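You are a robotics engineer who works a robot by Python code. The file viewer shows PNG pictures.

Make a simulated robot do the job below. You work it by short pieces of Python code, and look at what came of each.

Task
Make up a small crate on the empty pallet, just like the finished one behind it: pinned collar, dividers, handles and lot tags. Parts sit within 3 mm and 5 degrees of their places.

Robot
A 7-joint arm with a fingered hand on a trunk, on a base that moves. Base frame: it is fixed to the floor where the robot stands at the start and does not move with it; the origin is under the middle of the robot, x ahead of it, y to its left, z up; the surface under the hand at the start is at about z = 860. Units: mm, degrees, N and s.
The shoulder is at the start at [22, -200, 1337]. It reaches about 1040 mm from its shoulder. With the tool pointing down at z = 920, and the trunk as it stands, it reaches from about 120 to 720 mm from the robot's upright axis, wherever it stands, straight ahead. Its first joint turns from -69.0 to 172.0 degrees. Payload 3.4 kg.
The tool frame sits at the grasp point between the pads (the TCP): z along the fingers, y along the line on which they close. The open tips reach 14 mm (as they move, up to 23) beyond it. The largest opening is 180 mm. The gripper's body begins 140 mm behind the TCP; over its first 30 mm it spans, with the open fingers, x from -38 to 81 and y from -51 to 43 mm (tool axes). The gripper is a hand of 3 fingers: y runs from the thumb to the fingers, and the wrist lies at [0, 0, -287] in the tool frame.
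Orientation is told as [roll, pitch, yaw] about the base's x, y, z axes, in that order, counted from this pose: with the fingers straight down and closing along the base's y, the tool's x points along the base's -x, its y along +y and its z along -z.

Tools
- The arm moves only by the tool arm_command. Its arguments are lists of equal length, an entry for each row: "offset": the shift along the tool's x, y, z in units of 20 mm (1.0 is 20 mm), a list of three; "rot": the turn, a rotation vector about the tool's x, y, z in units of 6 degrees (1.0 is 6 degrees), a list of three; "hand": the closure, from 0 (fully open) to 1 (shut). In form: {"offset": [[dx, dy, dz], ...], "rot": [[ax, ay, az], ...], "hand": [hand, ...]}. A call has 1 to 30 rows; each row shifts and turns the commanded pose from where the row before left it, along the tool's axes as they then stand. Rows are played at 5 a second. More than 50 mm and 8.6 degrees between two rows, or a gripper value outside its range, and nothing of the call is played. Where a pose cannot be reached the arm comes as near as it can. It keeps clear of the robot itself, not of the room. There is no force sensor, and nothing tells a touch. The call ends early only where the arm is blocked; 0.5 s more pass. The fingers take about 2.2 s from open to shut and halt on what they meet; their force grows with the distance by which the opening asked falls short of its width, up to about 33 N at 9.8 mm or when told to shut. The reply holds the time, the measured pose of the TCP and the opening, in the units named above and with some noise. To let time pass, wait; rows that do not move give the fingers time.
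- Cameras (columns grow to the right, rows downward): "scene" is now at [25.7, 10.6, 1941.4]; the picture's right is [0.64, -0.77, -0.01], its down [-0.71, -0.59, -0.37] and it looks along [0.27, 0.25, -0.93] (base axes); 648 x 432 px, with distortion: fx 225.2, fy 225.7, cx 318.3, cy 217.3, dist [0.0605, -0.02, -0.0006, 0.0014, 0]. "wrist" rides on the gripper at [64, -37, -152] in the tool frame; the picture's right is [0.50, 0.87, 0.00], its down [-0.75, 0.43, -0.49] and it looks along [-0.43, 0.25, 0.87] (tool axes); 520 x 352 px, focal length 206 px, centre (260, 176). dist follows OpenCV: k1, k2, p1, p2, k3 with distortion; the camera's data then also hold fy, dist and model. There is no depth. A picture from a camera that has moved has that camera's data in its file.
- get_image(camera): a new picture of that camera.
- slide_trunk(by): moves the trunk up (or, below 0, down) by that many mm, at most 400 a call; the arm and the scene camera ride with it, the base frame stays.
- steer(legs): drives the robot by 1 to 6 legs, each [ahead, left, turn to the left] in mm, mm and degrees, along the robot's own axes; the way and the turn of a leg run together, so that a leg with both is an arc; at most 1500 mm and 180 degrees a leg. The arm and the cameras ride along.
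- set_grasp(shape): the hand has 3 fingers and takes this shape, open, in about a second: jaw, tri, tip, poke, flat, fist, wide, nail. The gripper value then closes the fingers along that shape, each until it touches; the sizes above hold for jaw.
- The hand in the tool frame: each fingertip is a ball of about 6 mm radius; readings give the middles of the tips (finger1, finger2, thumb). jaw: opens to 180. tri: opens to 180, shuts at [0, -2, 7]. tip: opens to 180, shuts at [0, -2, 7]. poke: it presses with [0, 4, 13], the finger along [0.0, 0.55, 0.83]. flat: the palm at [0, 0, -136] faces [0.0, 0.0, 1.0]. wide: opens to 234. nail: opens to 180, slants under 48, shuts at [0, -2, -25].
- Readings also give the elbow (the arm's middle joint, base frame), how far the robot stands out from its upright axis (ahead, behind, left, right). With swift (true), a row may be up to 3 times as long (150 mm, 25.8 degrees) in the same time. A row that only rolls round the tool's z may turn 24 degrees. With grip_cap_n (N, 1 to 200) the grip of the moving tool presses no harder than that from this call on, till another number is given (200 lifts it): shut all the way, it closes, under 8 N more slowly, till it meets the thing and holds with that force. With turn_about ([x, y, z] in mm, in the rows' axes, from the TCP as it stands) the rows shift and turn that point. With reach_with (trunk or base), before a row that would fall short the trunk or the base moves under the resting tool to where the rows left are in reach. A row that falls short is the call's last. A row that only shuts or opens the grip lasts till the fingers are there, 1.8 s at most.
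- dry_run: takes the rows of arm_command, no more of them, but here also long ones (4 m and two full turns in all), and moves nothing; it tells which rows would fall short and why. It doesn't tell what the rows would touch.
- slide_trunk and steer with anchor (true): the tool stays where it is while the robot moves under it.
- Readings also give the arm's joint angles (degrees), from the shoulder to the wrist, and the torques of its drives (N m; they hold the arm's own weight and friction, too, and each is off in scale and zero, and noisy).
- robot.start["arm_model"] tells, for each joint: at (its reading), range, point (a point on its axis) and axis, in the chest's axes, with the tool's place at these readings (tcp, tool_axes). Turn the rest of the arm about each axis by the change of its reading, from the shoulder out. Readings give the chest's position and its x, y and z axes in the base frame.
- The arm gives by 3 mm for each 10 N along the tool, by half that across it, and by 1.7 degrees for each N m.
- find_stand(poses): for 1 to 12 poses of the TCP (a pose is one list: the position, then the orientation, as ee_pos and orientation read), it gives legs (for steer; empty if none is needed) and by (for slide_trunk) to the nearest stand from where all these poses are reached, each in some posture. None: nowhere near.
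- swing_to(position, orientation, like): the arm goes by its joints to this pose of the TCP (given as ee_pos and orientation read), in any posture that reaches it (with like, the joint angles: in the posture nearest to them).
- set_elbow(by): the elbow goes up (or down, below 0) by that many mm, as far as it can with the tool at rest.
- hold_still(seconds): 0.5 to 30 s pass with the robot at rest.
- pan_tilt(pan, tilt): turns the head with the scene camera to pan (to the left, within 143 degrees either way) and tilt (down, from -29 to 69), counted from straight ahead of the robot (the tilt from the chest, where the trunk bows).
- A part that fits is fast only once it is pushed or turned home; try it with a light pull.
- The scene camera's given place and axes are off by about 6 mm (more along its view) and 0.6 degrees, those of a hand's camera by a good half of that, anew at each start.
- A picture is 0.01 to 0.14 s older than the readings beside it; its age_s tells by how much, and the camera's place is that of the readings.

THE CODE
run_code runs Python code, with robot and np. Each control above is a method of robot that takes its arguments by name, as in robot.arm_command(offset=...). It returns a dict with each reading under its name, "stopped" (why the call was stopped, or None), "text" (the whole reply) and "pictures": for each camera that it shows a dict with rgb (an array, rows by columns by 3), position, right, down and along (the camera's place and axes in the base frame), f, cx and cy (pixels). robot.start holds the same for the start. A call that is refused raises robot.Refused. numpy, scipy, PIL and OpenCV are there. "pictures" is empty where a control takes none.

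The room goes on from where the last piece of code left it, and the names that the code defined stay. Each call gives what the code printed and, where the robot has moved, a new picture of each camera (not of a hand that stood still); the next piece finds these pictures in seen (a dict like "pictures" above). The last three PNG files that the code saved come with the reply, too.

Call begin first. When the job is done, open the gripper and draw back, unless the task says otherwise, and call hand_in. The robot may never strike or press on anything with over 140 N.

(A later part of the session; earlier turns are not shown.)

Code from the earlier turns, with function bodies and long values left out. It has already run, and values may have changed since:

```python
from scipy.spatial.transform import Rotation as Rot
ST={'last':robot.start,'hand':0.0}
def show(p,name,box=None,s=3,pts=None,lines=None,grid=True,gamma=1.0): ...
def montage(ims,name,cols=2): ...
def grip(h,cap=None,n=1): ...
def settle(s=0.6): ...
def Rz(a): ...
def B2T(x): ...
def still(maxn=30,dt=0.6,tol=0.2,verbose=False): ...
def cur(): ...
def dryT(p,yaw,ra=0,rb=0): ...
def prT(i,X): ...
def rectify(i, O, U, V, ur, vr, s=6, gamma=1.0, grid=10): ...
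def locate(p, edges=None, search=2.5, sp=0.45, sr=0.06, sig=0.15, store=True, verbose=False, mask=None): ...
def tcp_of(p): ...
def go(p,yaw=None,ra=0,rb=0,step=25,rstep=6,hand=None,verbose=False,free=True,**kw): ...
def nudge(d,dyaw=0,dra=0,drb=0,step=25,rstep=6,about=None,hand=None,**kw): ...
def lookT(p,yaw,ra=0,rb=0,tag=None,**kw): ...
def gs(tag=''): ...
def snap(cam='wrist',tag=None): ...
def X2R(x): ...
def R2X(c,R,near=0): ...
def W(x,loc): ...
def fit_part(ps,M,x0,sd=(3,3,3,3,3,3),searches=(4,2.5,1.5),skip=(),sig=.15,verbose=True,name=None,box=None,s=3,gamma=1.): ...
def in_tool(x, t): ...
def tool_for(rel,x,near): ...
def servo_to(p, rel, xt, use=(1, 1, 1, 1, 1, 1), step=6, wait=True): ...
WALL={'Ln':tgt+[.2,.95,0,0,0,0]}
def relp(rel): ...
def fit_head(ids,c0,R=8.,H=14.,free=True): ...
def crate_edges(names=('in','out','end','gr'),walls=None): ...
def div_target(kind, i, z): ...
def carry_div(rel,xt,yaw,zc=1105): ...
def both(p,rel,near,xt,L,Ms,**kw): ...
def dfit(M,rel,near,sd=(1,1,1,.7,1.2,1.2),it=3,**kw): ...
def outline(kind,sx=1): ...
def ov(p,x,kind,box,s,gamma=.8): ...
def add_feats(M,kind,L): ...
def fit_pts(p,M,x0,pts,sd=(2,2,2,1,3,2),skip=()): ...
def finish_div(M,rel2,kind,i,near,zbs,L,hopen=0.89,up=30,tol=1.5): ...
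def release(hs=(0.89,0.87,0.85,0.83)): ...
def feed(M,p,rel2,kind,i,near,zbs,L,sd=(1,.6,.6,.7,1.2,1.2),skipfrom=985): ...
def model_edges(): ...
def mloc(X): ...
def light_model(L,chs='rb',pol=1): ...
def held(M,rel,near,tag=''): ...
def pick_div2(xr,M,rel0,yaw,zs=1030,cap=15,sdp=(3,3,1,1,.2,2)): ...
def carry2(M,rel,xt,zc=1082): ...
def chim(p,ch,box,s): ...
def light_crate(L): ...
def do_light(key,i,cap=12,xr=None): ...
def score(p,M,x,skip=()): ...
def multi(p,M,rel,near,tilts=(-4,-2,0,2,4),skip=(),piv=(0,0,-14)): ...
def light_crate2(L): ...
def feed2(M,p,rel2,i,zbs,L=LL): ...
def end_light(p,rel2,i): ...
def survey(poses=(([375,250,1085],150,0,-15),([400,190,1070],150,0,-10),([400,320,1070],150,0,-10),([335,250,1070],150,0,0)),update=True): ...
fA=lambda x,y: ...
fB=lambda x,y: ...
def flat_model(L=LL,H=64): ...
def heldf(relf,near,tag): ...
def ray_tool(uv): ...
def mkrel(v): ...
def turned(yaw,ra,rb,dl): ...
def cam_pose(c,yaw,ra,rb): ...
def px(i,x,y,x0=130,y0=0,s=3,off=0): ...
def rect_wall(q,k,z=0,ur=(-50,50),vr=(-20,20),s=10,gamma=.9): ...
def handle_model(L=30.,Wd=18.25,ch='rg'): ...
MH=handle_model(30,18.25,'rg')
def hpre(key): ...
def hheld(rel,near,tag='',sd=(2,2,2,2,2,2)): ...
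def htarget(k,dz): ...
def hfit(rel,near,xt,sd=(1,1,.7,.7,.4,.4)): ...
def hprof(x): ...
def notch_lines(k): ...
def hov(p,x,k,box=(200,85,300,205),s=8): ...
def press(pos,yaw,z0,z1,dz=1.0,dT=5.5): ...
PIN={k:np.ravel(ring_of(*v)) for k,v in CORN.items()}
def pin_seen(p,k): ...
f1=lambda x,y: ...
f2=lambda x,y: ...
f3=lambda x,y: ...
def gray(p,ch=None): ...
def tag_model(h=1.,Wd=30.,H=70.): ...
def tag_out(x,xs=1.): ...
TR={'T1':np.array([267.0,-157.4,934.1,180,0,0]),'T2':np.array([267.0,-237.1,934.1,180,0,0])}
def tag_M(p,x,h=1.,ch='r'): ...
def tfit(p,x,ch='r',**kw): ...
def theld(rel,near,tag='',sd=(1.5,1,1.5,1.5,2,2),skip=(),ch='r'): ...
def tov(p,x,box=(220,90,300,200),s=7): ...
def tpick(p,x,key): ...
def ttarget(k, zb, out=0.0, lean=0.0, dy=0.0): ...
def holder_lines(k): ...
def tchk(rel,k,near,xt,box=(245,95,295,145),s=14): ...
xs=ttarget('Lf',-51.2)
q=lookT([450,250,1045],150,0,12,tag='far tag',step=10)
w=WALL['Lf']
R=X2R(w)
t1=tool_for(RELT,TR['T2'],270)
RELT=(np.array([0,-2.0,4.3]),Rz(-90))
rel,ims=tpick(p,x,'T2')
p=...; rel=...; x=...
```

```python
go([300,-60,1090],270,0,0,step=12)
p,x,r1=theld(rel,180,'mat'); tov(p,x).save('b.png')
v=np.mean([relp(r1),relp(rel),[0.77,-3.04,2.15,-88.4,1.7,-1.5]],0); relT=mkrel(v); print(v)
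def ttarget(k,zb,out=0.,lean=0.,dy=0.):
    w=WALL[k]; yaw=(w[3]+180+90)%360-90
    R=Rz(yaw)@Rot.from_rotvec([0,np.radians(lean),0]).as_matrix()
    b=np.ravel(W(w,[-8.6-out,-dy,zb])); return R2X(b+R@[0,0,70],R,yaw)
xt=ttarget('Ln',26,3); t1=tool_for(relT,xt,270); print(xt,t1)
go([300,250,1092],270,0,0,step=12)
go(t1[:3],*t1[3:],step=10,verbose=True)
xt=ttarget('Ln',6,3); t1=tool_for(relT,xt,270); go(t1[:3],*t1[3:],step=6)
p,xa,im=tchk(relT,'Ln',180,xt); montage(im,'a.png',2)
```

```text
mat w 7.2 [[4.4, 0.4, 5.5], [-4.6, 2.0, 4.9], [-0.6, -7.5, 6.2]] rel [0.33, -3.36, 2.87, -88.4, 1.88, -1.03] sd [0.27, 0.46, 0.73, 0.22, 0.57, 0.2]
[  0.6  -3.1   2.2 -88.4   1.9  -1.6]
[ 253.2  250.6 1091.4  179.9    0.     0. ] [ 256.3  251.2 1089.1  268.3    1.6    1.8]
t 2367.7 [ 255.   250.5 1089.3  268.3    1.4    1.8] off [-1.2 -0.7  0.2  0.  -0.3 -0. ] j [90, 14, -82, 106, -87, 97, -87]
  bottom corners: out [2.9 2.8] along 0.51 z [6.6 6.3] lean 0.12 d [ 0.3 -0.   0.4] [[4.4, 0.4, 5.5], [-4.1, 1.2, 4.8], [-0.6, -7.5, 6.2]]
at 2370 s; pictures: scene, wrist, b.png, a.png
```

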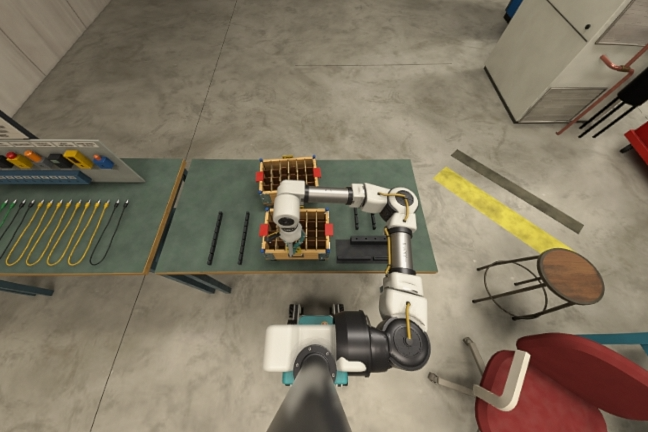

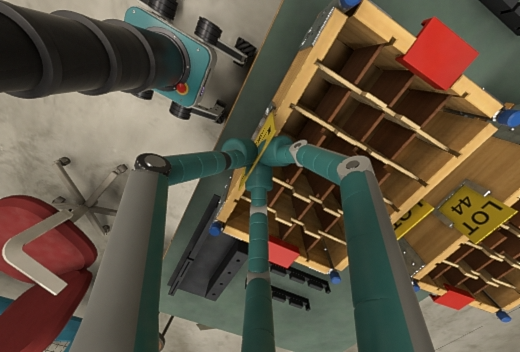

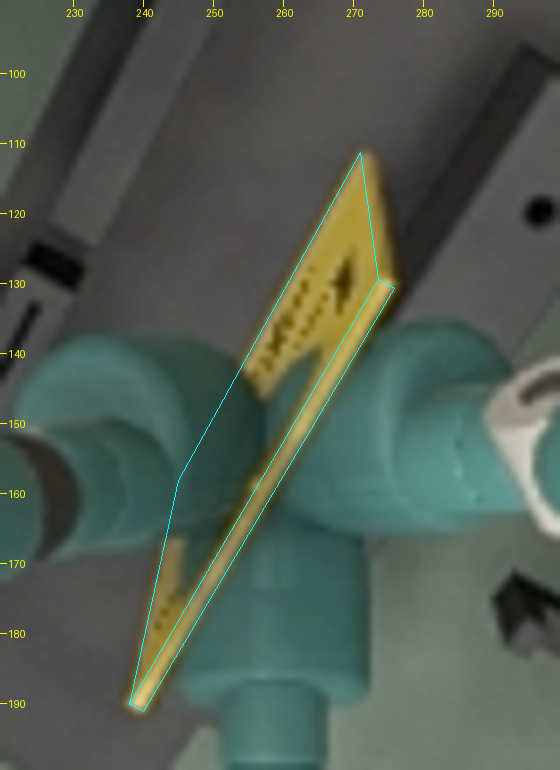

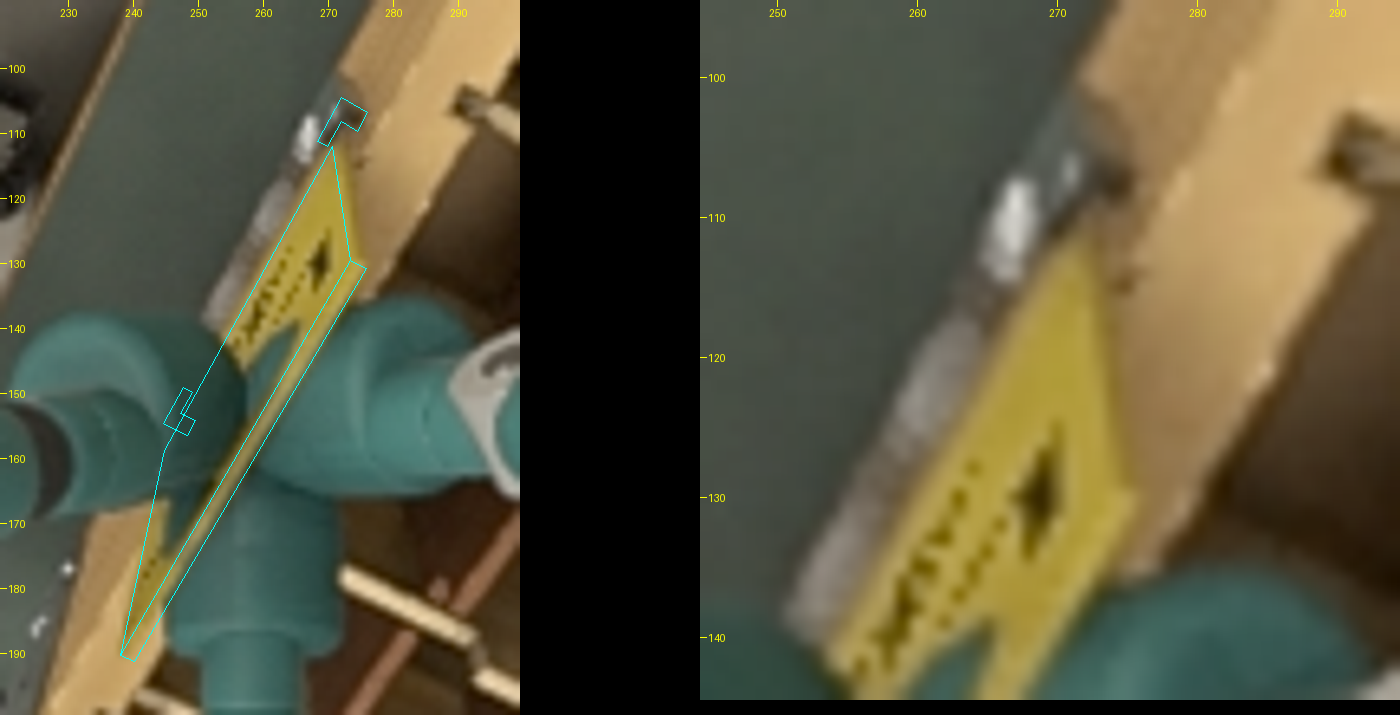

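```python
relT=mkrel([0.45,-3.6,2.3,-88.4,2.15,-1.35])
xt=ttarget('Ln',-8,1.5,lean=2); d=servo_to(p,relT,xt,use=(1,1,1,.8,1,1),step=4); print(d)
p,xa,im=tchk(relT,'Ln',180,xt); montage(im,'b.png',2)
xt=ttarget('Ln',-15,-0.7,lean=2); d=servo_to(p,relT,xt,use=(.9,.8,1,.7,.7,.7),step=2.5); print(d)
p,xa,im=tchk(relT,'Ln',180,xt); montage(im,'a.png',2)
```

```text
[ -0.4  -1.  -14.5   0.1   0.1  -1.5]
  bottom corners: out [2.2 2. ] along 0.13 z [-9.1 -8.6] lean 1.66 d [-0.1  0.1  0. ] [[4.4, 0.4, 5.5], [-4.1, 1.2, 4.8], [-0.6, -7.5, 6.2]]
[ 2.2  0.3 -6.1  0.1 -0.3 -0.2]
  bottom corners: out [-0.  -0.2] along -0.19 z [-14.1 -14.1] lean 2.06 d [ 0.5 -0.1 -0.1] [[4.4, 0.4, 5.5], [-4.1, 1.2, 4.8], [-0.6, -7.5, 6.2]]
at 2374 s; pictures: scene, wrist, b.png, a.png
```

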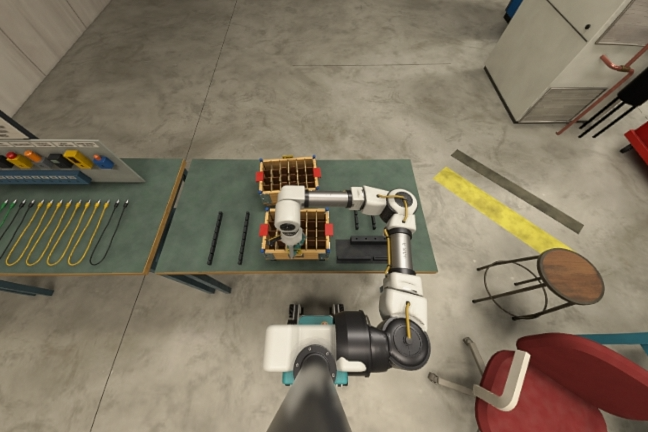

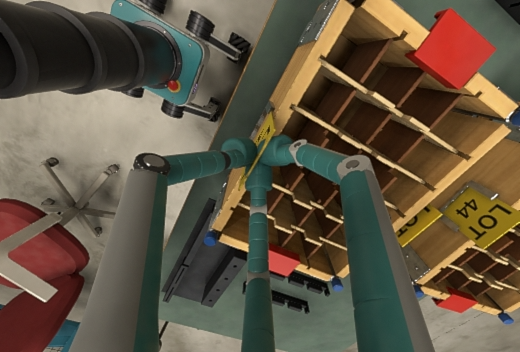

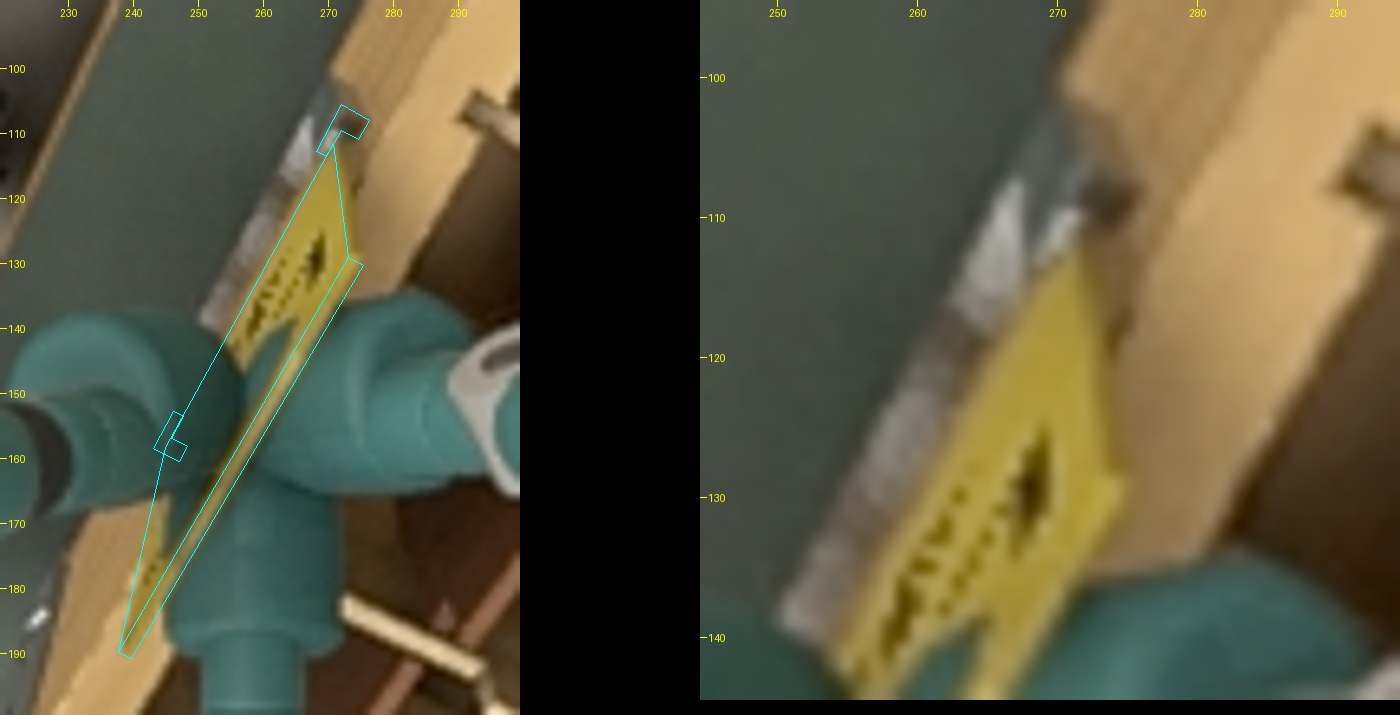

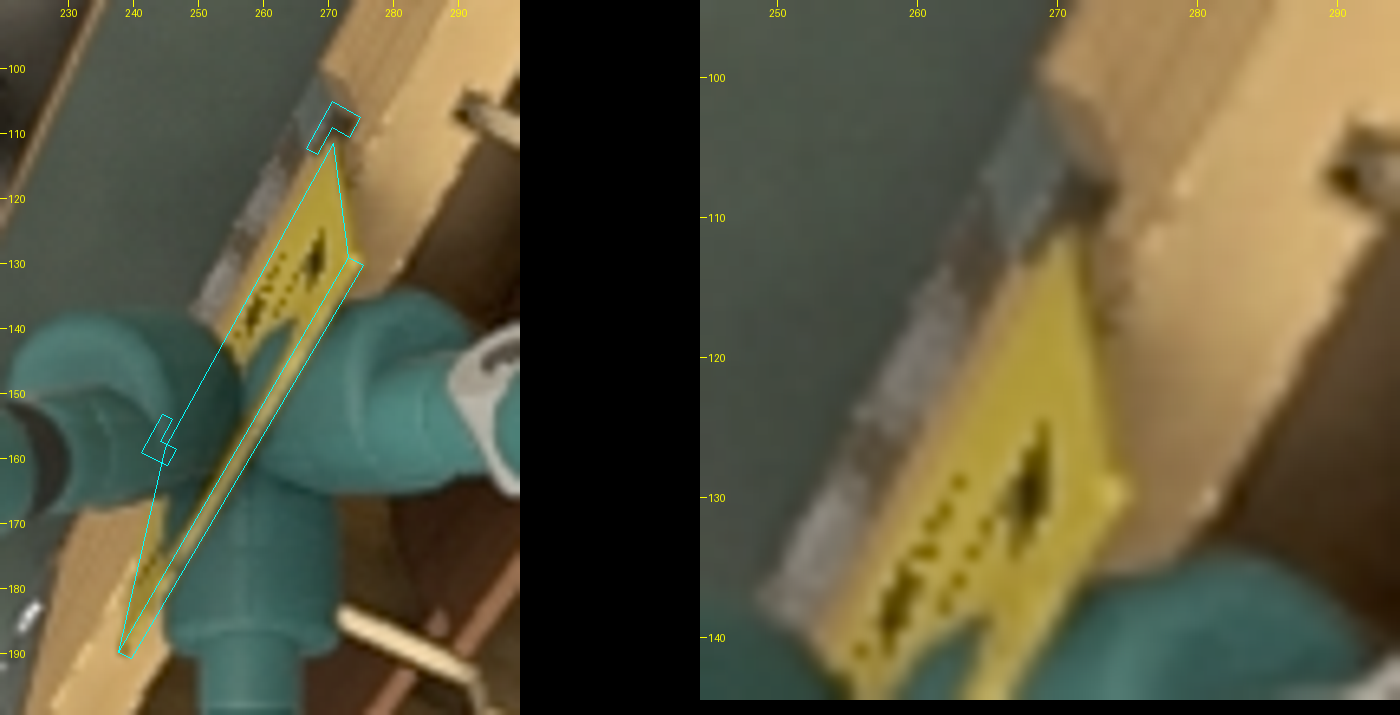

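```python
relT=mkrel([0.35,-4.1,2.3,-88.4,2.15,-1.35])
xt=ttarget('Ln',-16,-0.8,lean=2); d=servo_to(p,relT,xt,use=(.9,.6,1,.7,.7,.7),step=2.5); print(d)
p,xa,im=tchk(relT,'Ln',180,xt); montage(im,'b.png',2)
cs=(W(xa,np.array([[0,30,-70],[0,-30,-70]]))-WALL['Ln'][:3])@X2R(WALL['Ln'])
if (-cs[:,0]-8.6).max()<0.2 and abs(cs[:,1].mean())<0.8:
    xt=ttarget('Ln',-22,-0.7,lean=1.8); d=servo_to(p,relT,xt,use=(.5,.5,1,.5,.7,.7),step=2); print(d)
    p,xa,im=tchk(relT,'Ln',180,xt); print(ST['last']['joint torques']); montage(im,'a.png',2)
```

```text
[ 1.2  0.  -1.9  0.1  0.   0.1]
  bottom corners: out [-1.9 -1.6] along -0.03 z [-16.2 -16.2] lean 2.06 d [0.2 0.4 0.6] [[4.4, 0.4, 5.5], [-4.1, 1.2, 4.8], [-0.6, -7.5, 6.2]]
[-0.3  0.  -5.8 -0.2 -0.   0.2]
  bottom corners: out [-1.2 -1.4] along 0.21 z [-22.5 -22.5] lean 1.92 d [0.3 0.6 0.5] [[4.4, 0.4, 5.5], [-4.1, 1.2, 4.8], [-0.6, -7.5, 6.2]]
[28.31, -0.07, 7.24, 1.91, 0.68, -0.07, 0.03]
at 2378 s; pictures: scene, wrist, b.png, a.png
```

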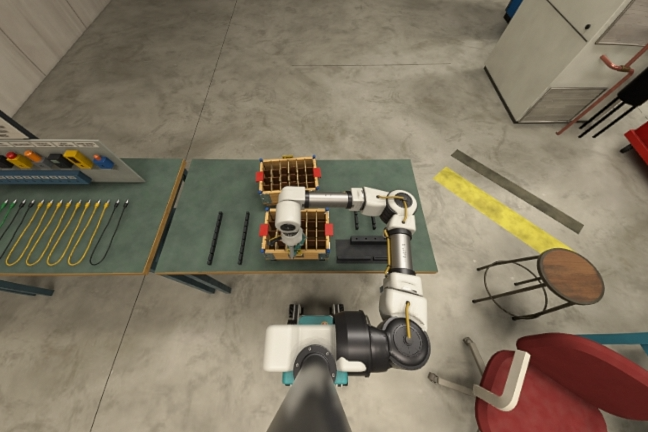

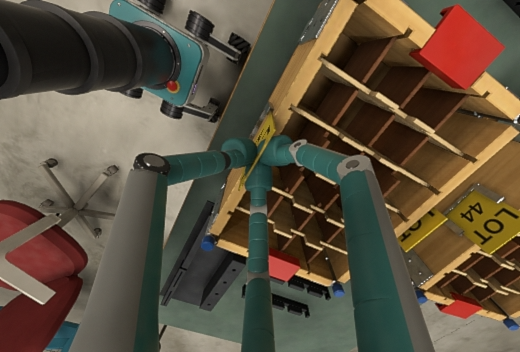

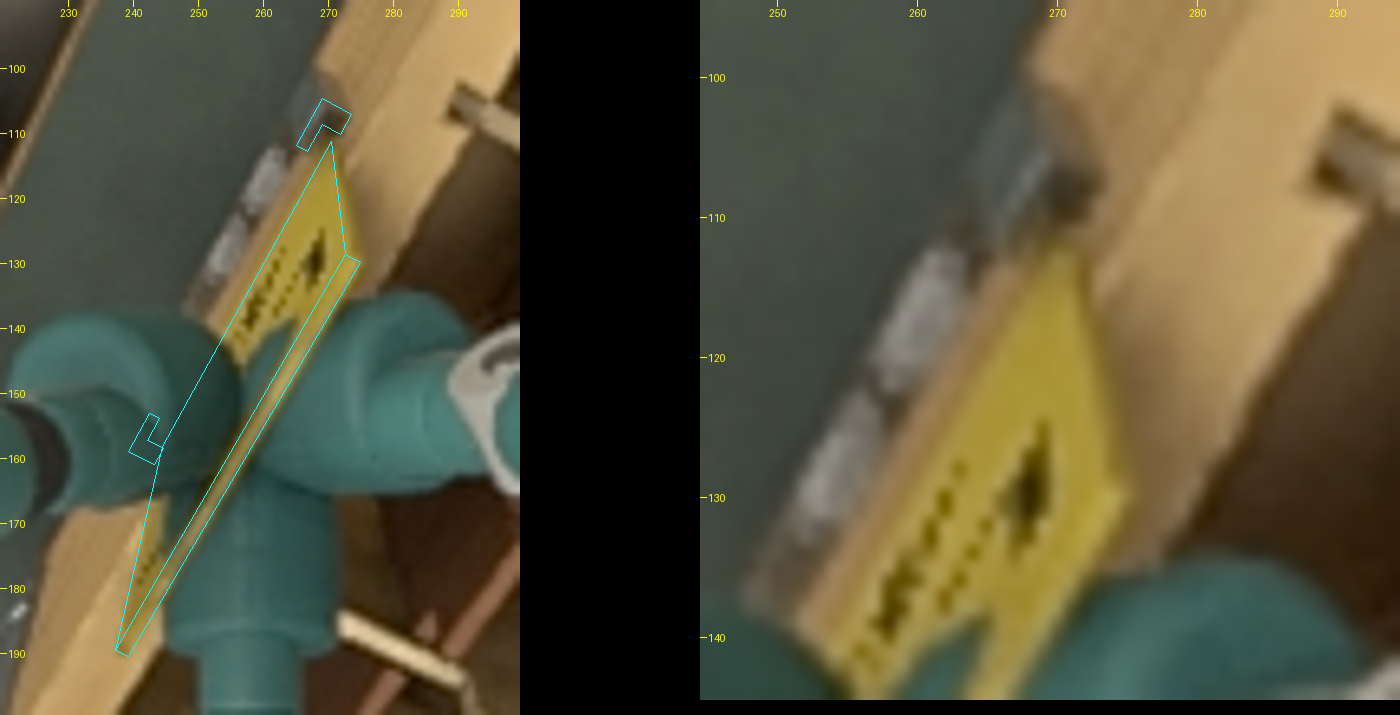

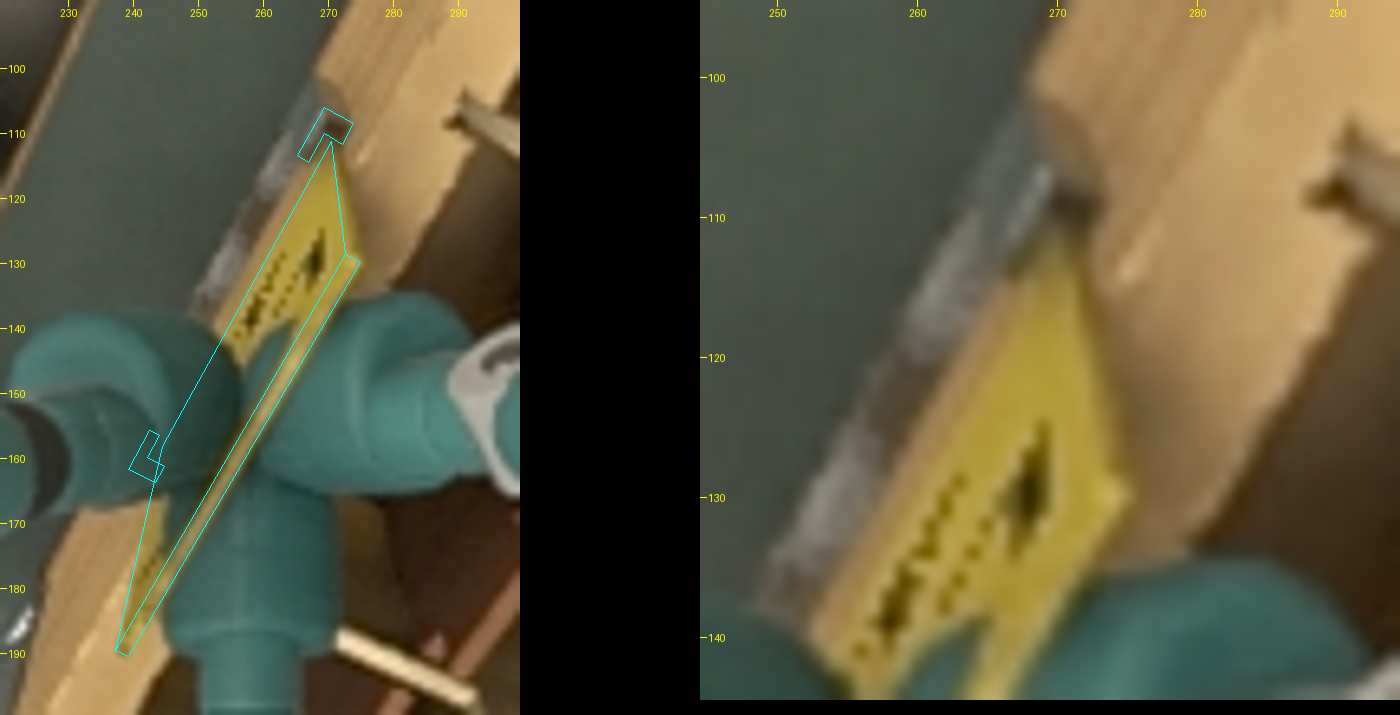

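```python
ims=[]
for zb,ln in ((-29,0.8),(-40,0.2),(-49.5,0.0)):
    xt=ttarget('Ln',zb,-0.4,lean=ln); d=servo_to(p,relT,xt,use=(.7,.6,1,.5,.7,.9),step=2.5); print(d)
    p,xa,im=tchk(relT,'Ln',180,xt); print(ST['last']['joint torques'],cur()); ims.append(im[0])
montage(ims,'a.png',3)
```

```text
[ 0.3 -0.1 -6.6  0.1 -0.   1.1]
  bottom corners: out [-0.1  0.3] along 0.11 z [-29.1 -28.9] lean 0.79 d [ 0.2 -0.2 -0.7] [[4.4, 0.4, 5.5], [-4.1, 1.2, 4.8], [-0.6, -7.5, 6.2]]
[28.44, 0.02, 7.36, 2.46, 0.66, -0.05, 0.02] [ 258.5  250.6 1034.4  268.8    1.5    1.3]
[  0.9   0.  -11.   -0.2  -0.1   0.6]
  bottom corners: out [-0.1 -0.1] along -0.11 z [-39.5 -39.6] lean 0.33 d [-0.2  0.4  0.1] [[4.4, 0.4, 5.5], [-4.1, 1.2, 4.8], [-0.6, -7.5, 6.2]]
[28.74, -0.54, 7.28, 2.54, 0.75, -0.03, 0.03] [ 259.7  250.2 1023.7  268.3    1.2    1.8]
[  0.5  -0.  -10.    0.    0.1   0.3]
  bottom corners: out [-0.3 -0.3] along -0.08 z [-50.1 -50.1] lean -0.19 d [-0.3  0.3  0.3] [[4.4, 0.4, 5.5], [-4.1, 1.2, 4.8], [-0.6, -7.5, 6.2]]
[28.49, 0.12, 7.2, 3.04, 0.7, -0.02, 0.02] [ 261.2  250.3 1012.8  268.4    1.4    2.2]
at 2385 s; pictures: scene, wrist, a.png
```

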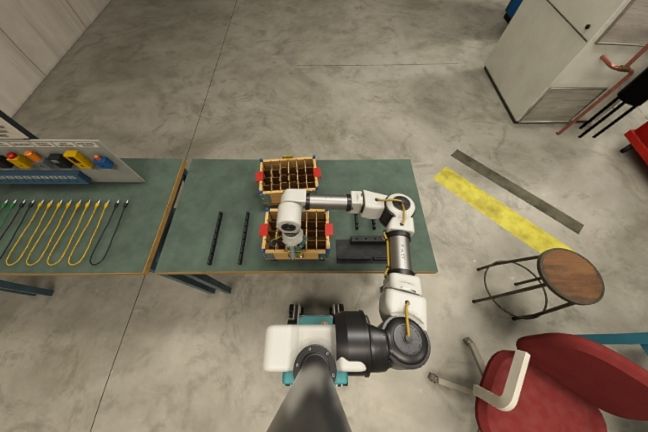

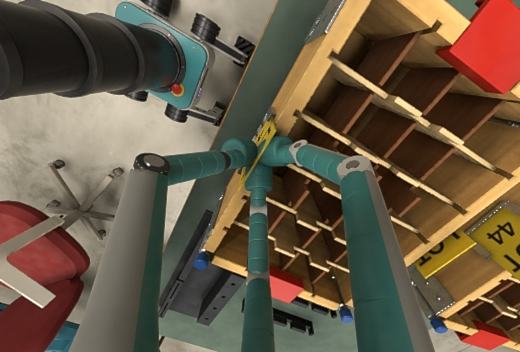

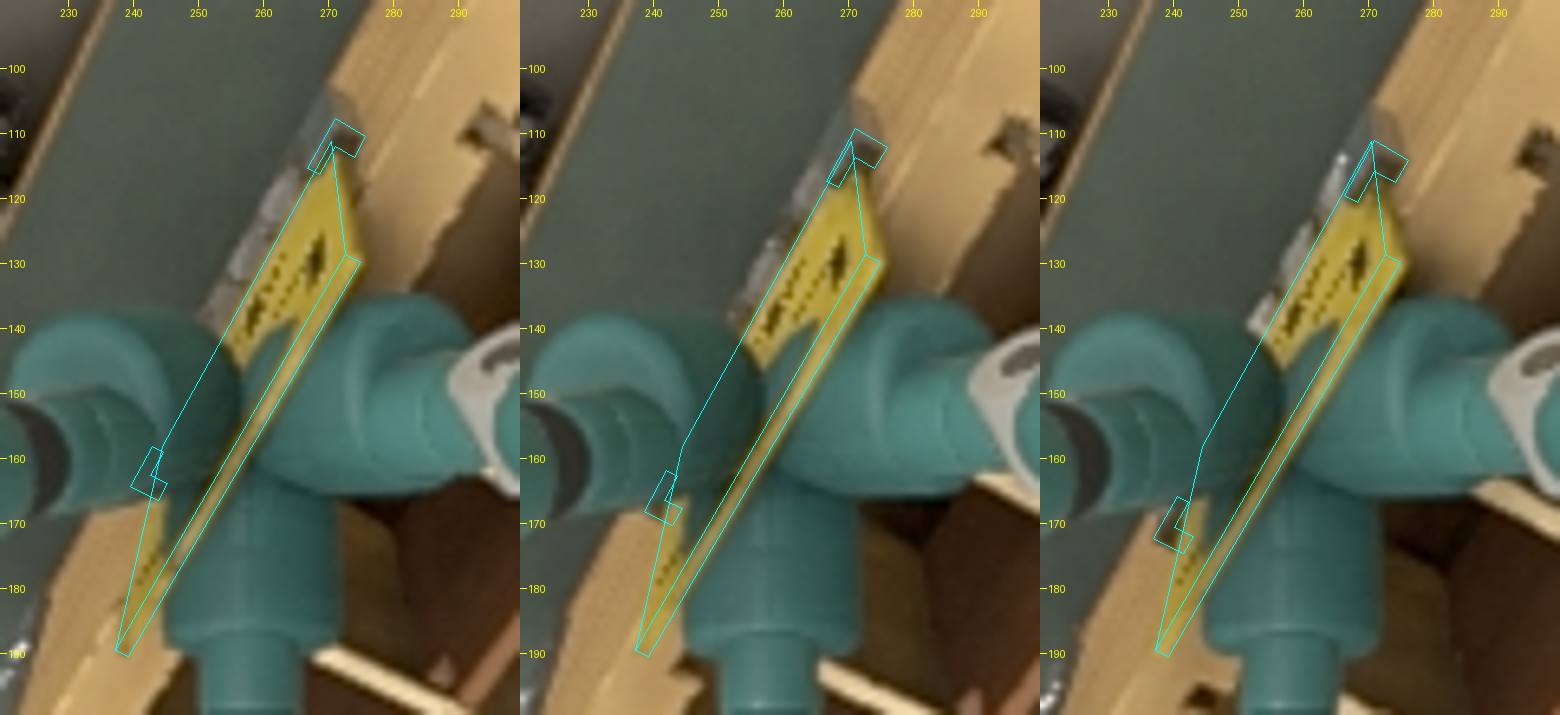

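```python
nudge([0,0,-1.2],step=1); still(dt=.5); print(cur(),ST['last']['joint torques'])
release((0.88,0.86,0.84,0.82)); nudge([0,0,24],step=6); still(dt=.5)
grip(0.6); settle(1)
p=snap(); locate(p,crate_edges(('in','out','gr')),search=2.0)
xs=ttarget('Ln',-51.2)
montage([show(p,None,(220,90,300,200),7,gamma=.8,lines=[prT(p,l) for l in holder_lines('Ln')+[tag_out(xs)]]),show(p,None,(220,90,300,200),7,gamma=.8)],'a.png',2)
pN=p
q=lookT([285,250,1045],330,0,-12,tag='near tag',step=10); locate(q,crate_edges(('in','out','gr')),search=2.0); qN=q
w=WALL['Ln']; R=X2R(w)
rectify(q,np.ravel(W(w,[-9.6,0,0])),-R[:,1],[0,0,1],(-60,60),(-65,30),s=7,gamma=.8).save('b.png')
```

```text
[ 260.5  250.1 1011.2  268.4    1.4    2.2] [28.35, -0.22, 6.75, 2.73, 0.71, -0.07, 0.0]
0.88 w 21.5 tips [[14.1, 8.2, 7.4], [-14.8, 7.3, 7.0], [0.4, -17.0, 7.5]]
595 near tag t 2397.1 [ 286.2  250.4 1046.1  330.     0.1  -12. ] j [92, 13, -89, 111, -100, 92, -142]
at 2397 s; pictures: scene, wrist, a.png, b.png
```

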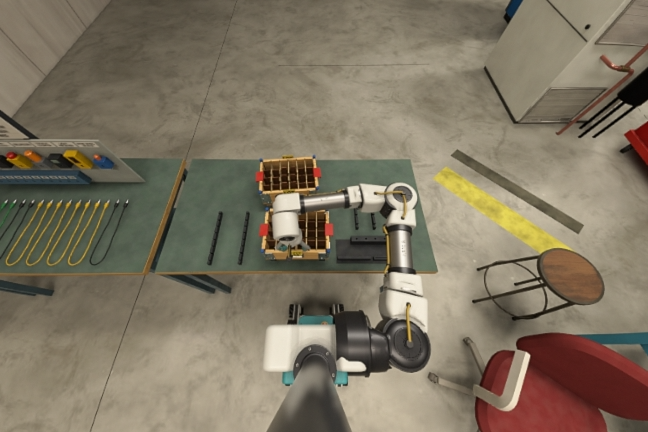

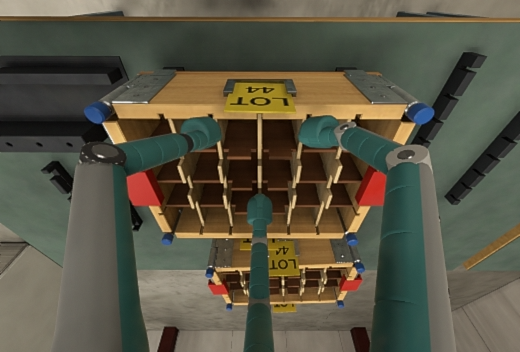

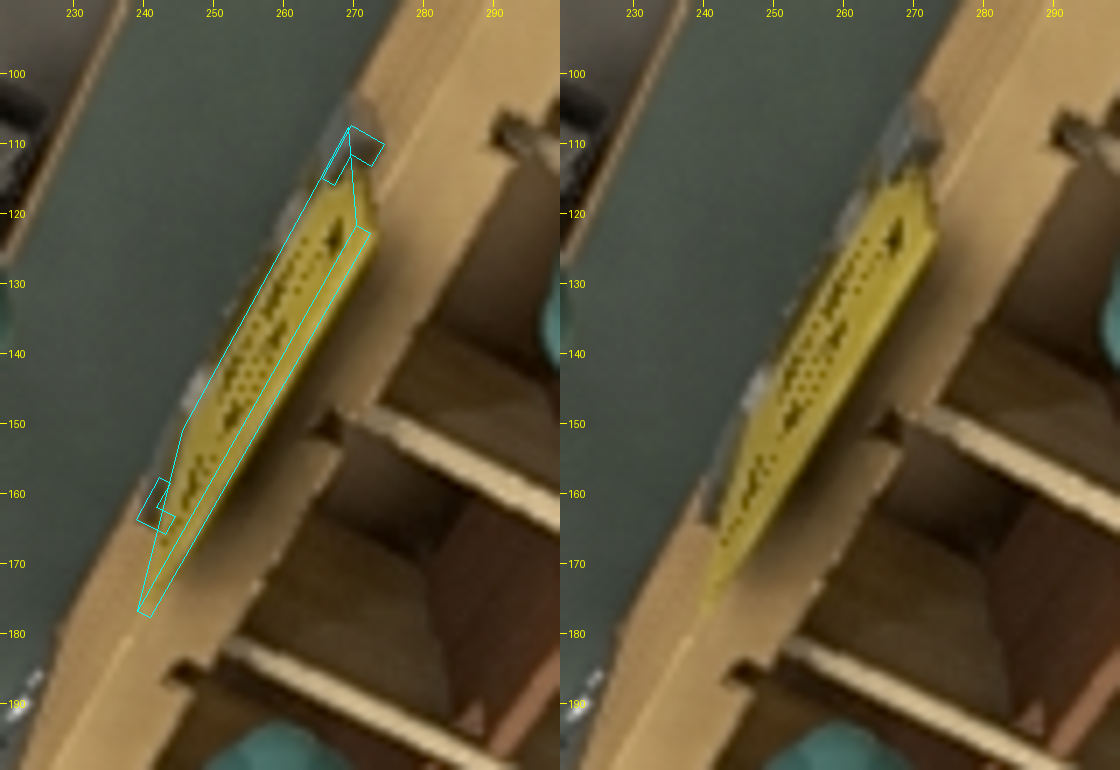

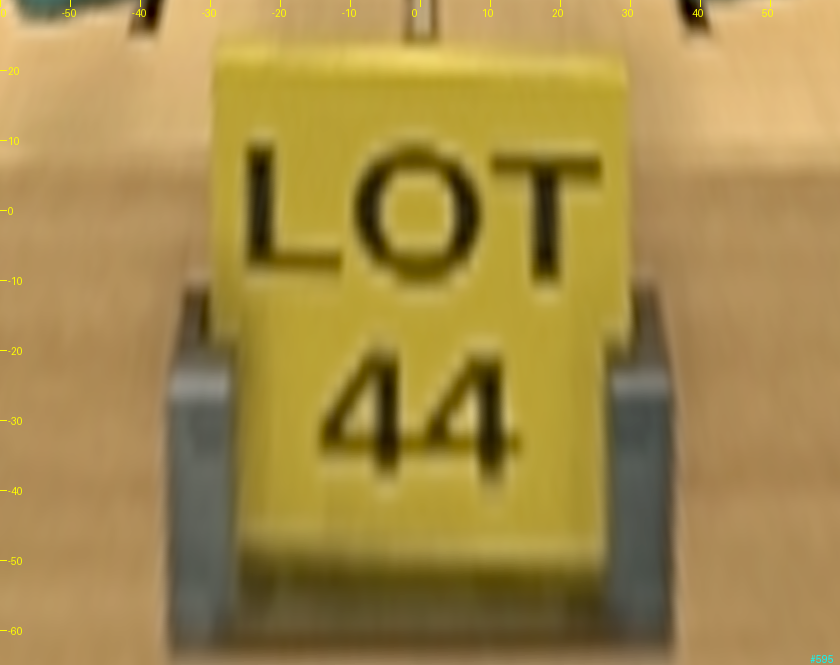

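```python
go([290,250,1075],330,0,0,step=12); grip(0.87)
go([476,250.5,1070],90,0,0,step=15,rstep=8)
go([477,250.5,1036],90,0,0,step=10)
p=snap(); locate(p,crate_edges(('in','out','gr')),search=2.0); t=tcp_of(p); print(t,cur())
xs=ttarget('Lf',-51.2)
ims=[show(p,None,(220,90,300,200),5.5,gamma=.8,lines=[prT(p,tag_out(xs))])]
nudge([477-t[0],250.5-t[1],1016.5-t[2]],step=5); still(dt=.5)
p=snap(); locate(p,crate_edges(('in','out','gr')),search=2.0); t=tcp_of(p); print(t); gs()
ims.append(show(p,None,(220,90,300,200),5.5,gamma=.8,lines=[prT(p,tag_out(xs))]))
nudge([470.5-t[0],0,0],step=1.5); still(dt=.5)
p=snap(); locate(p,crate_edges(('in','out','gr')),search=2.0); t=tcp_of(p); print(t); gs()
ims.append(show(p,None,(220,90,300,200),5.5,gamma=.8,lines=[prT(p,tag_out(xs))]))
montage(ims,'a.png',3)
```

```text
[ 477.3  249.7 1035.7   90.     0.1   -0.2] [ 476.9  249.6 1036.4   90.1    0.1   -0.3]
[ 476.4  250.9 1016.4   90.     0.1   -0.1]
 w 23.3 tips [[14.5, 8.6, 8.3], [-15.1, 8.9, 6.9], [0.2, -17.5, 6.3]]
[ 471.   251.9 1016.6   90.     0.    -0.2]
 w 23.3 tips [[14.5, 8.6, 8.3], [-15.1, 8.9, 6.9], [0.2, -17.5, 6.3]]
at 2416 s; pictures: scene, wrist, a.png
```

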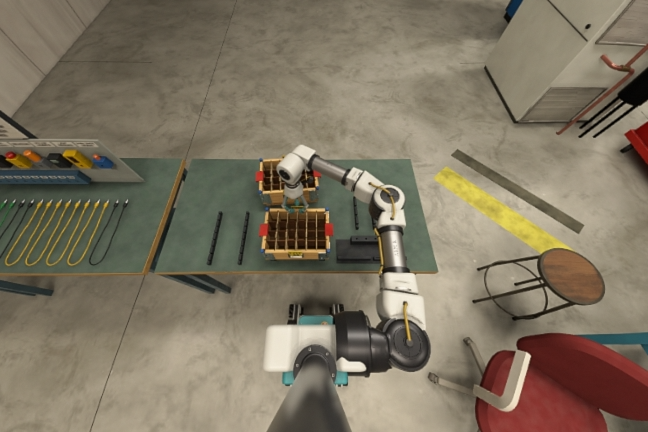

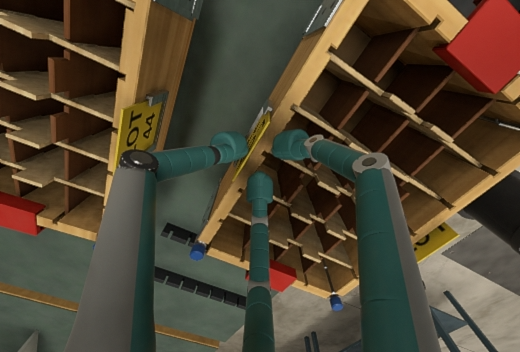

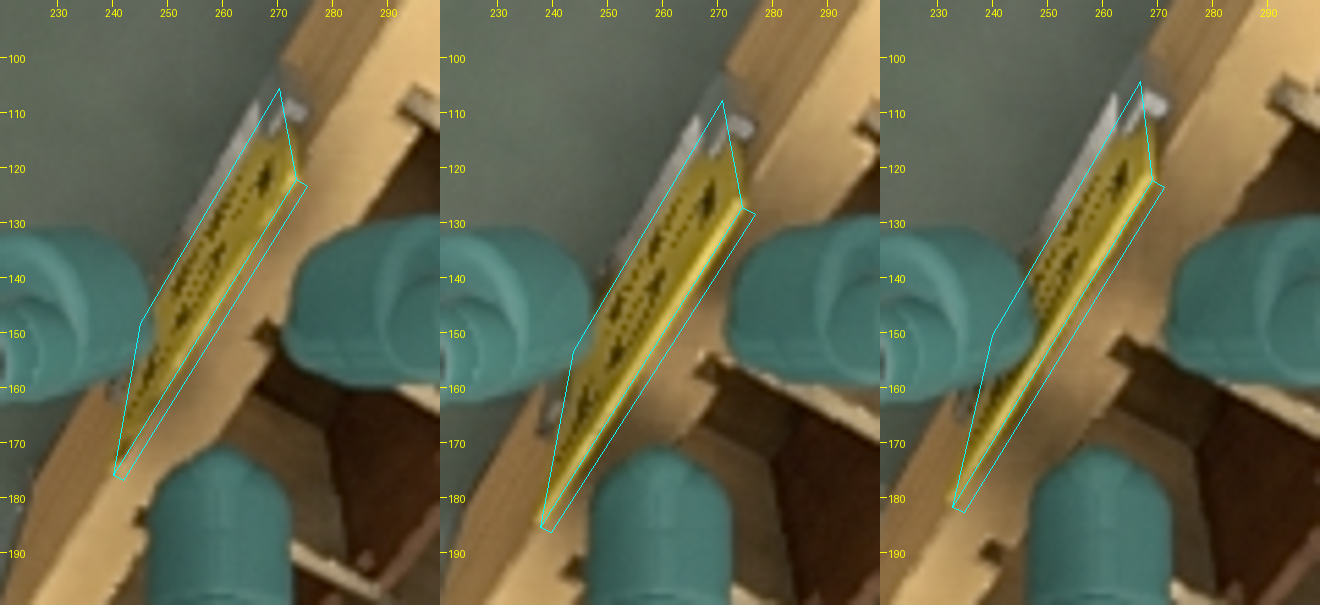

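```python
ims=[]
for d in (-2.0,-1.5):
    nudge([d,0,0],step=1); still(dt=.5)
    p=snap(); locate(p,crate_edges(('in','out','gr')),search=2.0); t=tcp_of(p); print(t,ST['last']['joint torques']); gs()
    ims.append(show(p,None,(220,90,300,200),5.5,gamma=.8,lines=[prT(p,tag_out(xs))]))
nudge([8,0,0],step=1.5); still(dt=.5)
p=snap(); locate(p,crate_edges(('in','out','gr')),search=2.0); t=tcp_of(p); print(t)
ims.append(show(p,None,(220,90,300,200),5.5,gamma=.8,lines=[prT(p,tag_out(xs))]))
montage(ims,'a.png',3)
```

```text
[ 468.5  251.9 1016.5   90.     0.1   -0.2] [33.84, -0.29, 7.41, 0.87, 0.59, 0.03, 0.06]
 w 23.3 tips [[14.5, 8.6, 8.3], [-15.1, 8.9, 6.9], [0.2, -17.5, 6.3]]
[ 467.6  250.8 1016.4   90.     0.1   -0.1] [33.78, -0.19, 6.6, 1.3, 0.67, 0.07, 0.02]
 w 23.3 tips [[14.5, 8.6, 8.3], [-15.1, 8.9, 6.9], [0.2, -17.5, 6.3]]
[ 474.9  251.2 1016.3   90.     0.1   -0.1]
at 2421 s; pictures: scene, wrist, a.png
```

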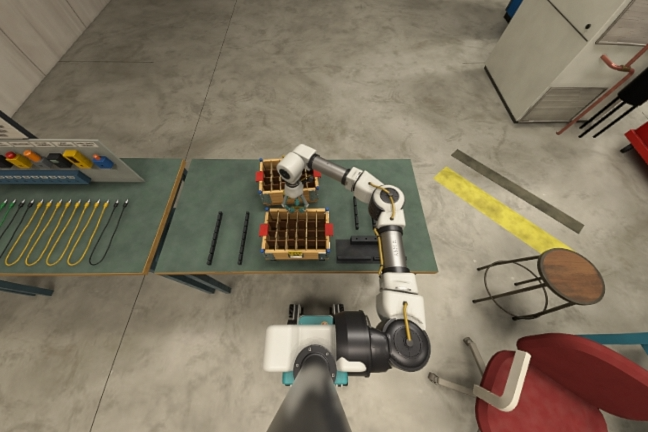

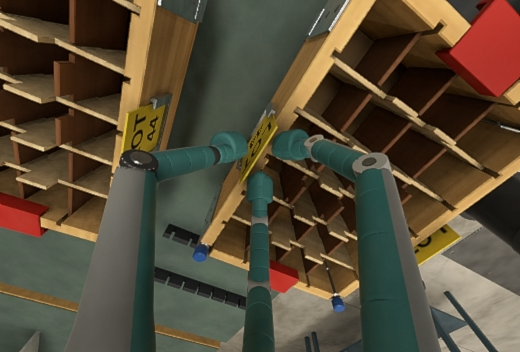

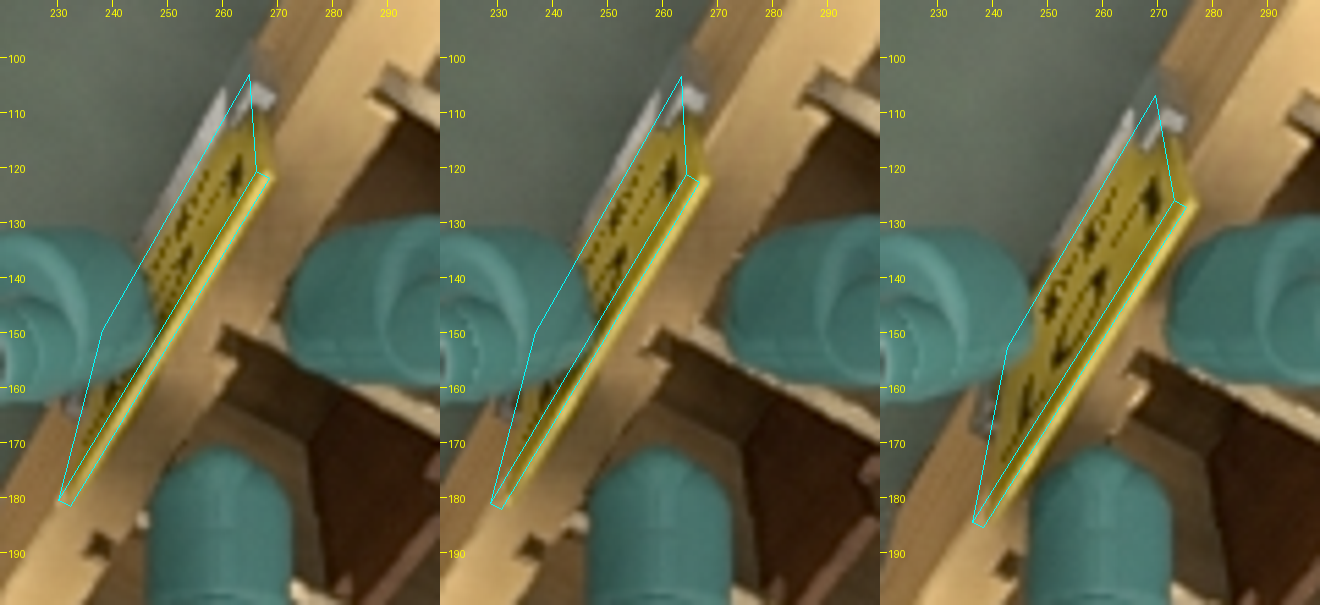

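```python
nudge([0,0,50],step=8); still(dt=.5)
go([440,250,1085],150,0,0,step=15,rstep=8)
Vs=survey(poses=(([375,250,1085],150,0,-15),([400,190,1075],150,0,-10),([400,320,1075],150,0,-10),([335,250,1075],150,0,0)))
for k in ('Sr','Sl'):
    x=fit_part(Vs,MH,htarget(k,0),sd=(2,2,3,2,2,2),searches=(2.5,1.5),verbose=False); print(k,'handle err',(x-htarget(k,0)).round(2))
for k,c in PIN.items():
    print(k,end=' '); 
    try: fit_head([v['id'] for v in Vs],np.r_[c[:2],1008.],free=False)
    except Exception as e: print(e)
q=Vs[0]
L=[]
for i in (-2,-1,0,1,2): L.append(prT(q,W(div_target('L',i,979.5),np.array([[0,-96,0],[0,-36,0]]))));L.append(prT(q,W(div_target('L',i,979.5),np.array([[0,96,0],[0,36,0]]))));L.append(prT(q,W(div_target('L',i,979.5),np.array([[0,-35,14],[0,-14,14]]))));L.append(prT(q,W(div_target('L',i,979.5),np.array([[0,35,14],[0,14,14]]))))
show(q,'a.png',(90,20,430,260),4.5,gamma=.8,lines=L)
```

```text
602 None t 2429.4 [ 374.1  250.9 1085.1  149.9   -0.2  -14.9] j [98, 14, -90, 100, -98, 90, 26]
603 None t 2431.6 [ 399.   188.3 1073.8  150.     0.1  -10. ] j [96, 23, -90, 98, -95, 89, 15]
604 None t 2434.3 [ 400.4  321.2 1074.8  150.     0.1  -10. ] j [94, 4, -90, 82, -96, 89, 18]
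605 None t 2437.2 [ 335.2  250.6 1074.6  149.9   -0.1    0.1] j [92, 14, -88, 94, -88, 92, 20]
Ln [265.2 250.  995.4  -0.1] change [ 0.4 -0.6 -0. ]
Lf [471.1 250.  995.4 179.9] change [-0.3 -0.5  0.1]
Sr [367.7 106.6 995.4  89.9] change [ 0.1 -0.2  0.1]
Sl [367.7 393.1 995.3 -89.7] change [-0.1 -0.4  0.1]
[[-0.03, -0.06, -0.7], [0.02, 0.3, 0.85], [0.17, -0.51, 0.33], [-0.01, -0.18, 0.22]]
Sr handle err [ 0.9  0.5  1.2  0.2 -1.1 -0.8]
Sl handle err [-0.7 -0.2  0.1 -0.5  1.1 -1.1]
fr [472.11, 105.8, 1007.82, 8.0, 14.0] 3 0.66
nr [267.42, 108.72, 1010.41, 8.01, 14.0] 3 0.88
fl [471.64, 394.36, 1007.89, 7.98, 14.0] 3 0.73
nl [266.35, 391.77, 1008.86, 8.01, 14.0] 3 0.8
at 2437 s; pictures: scene, wrist, a.png
```

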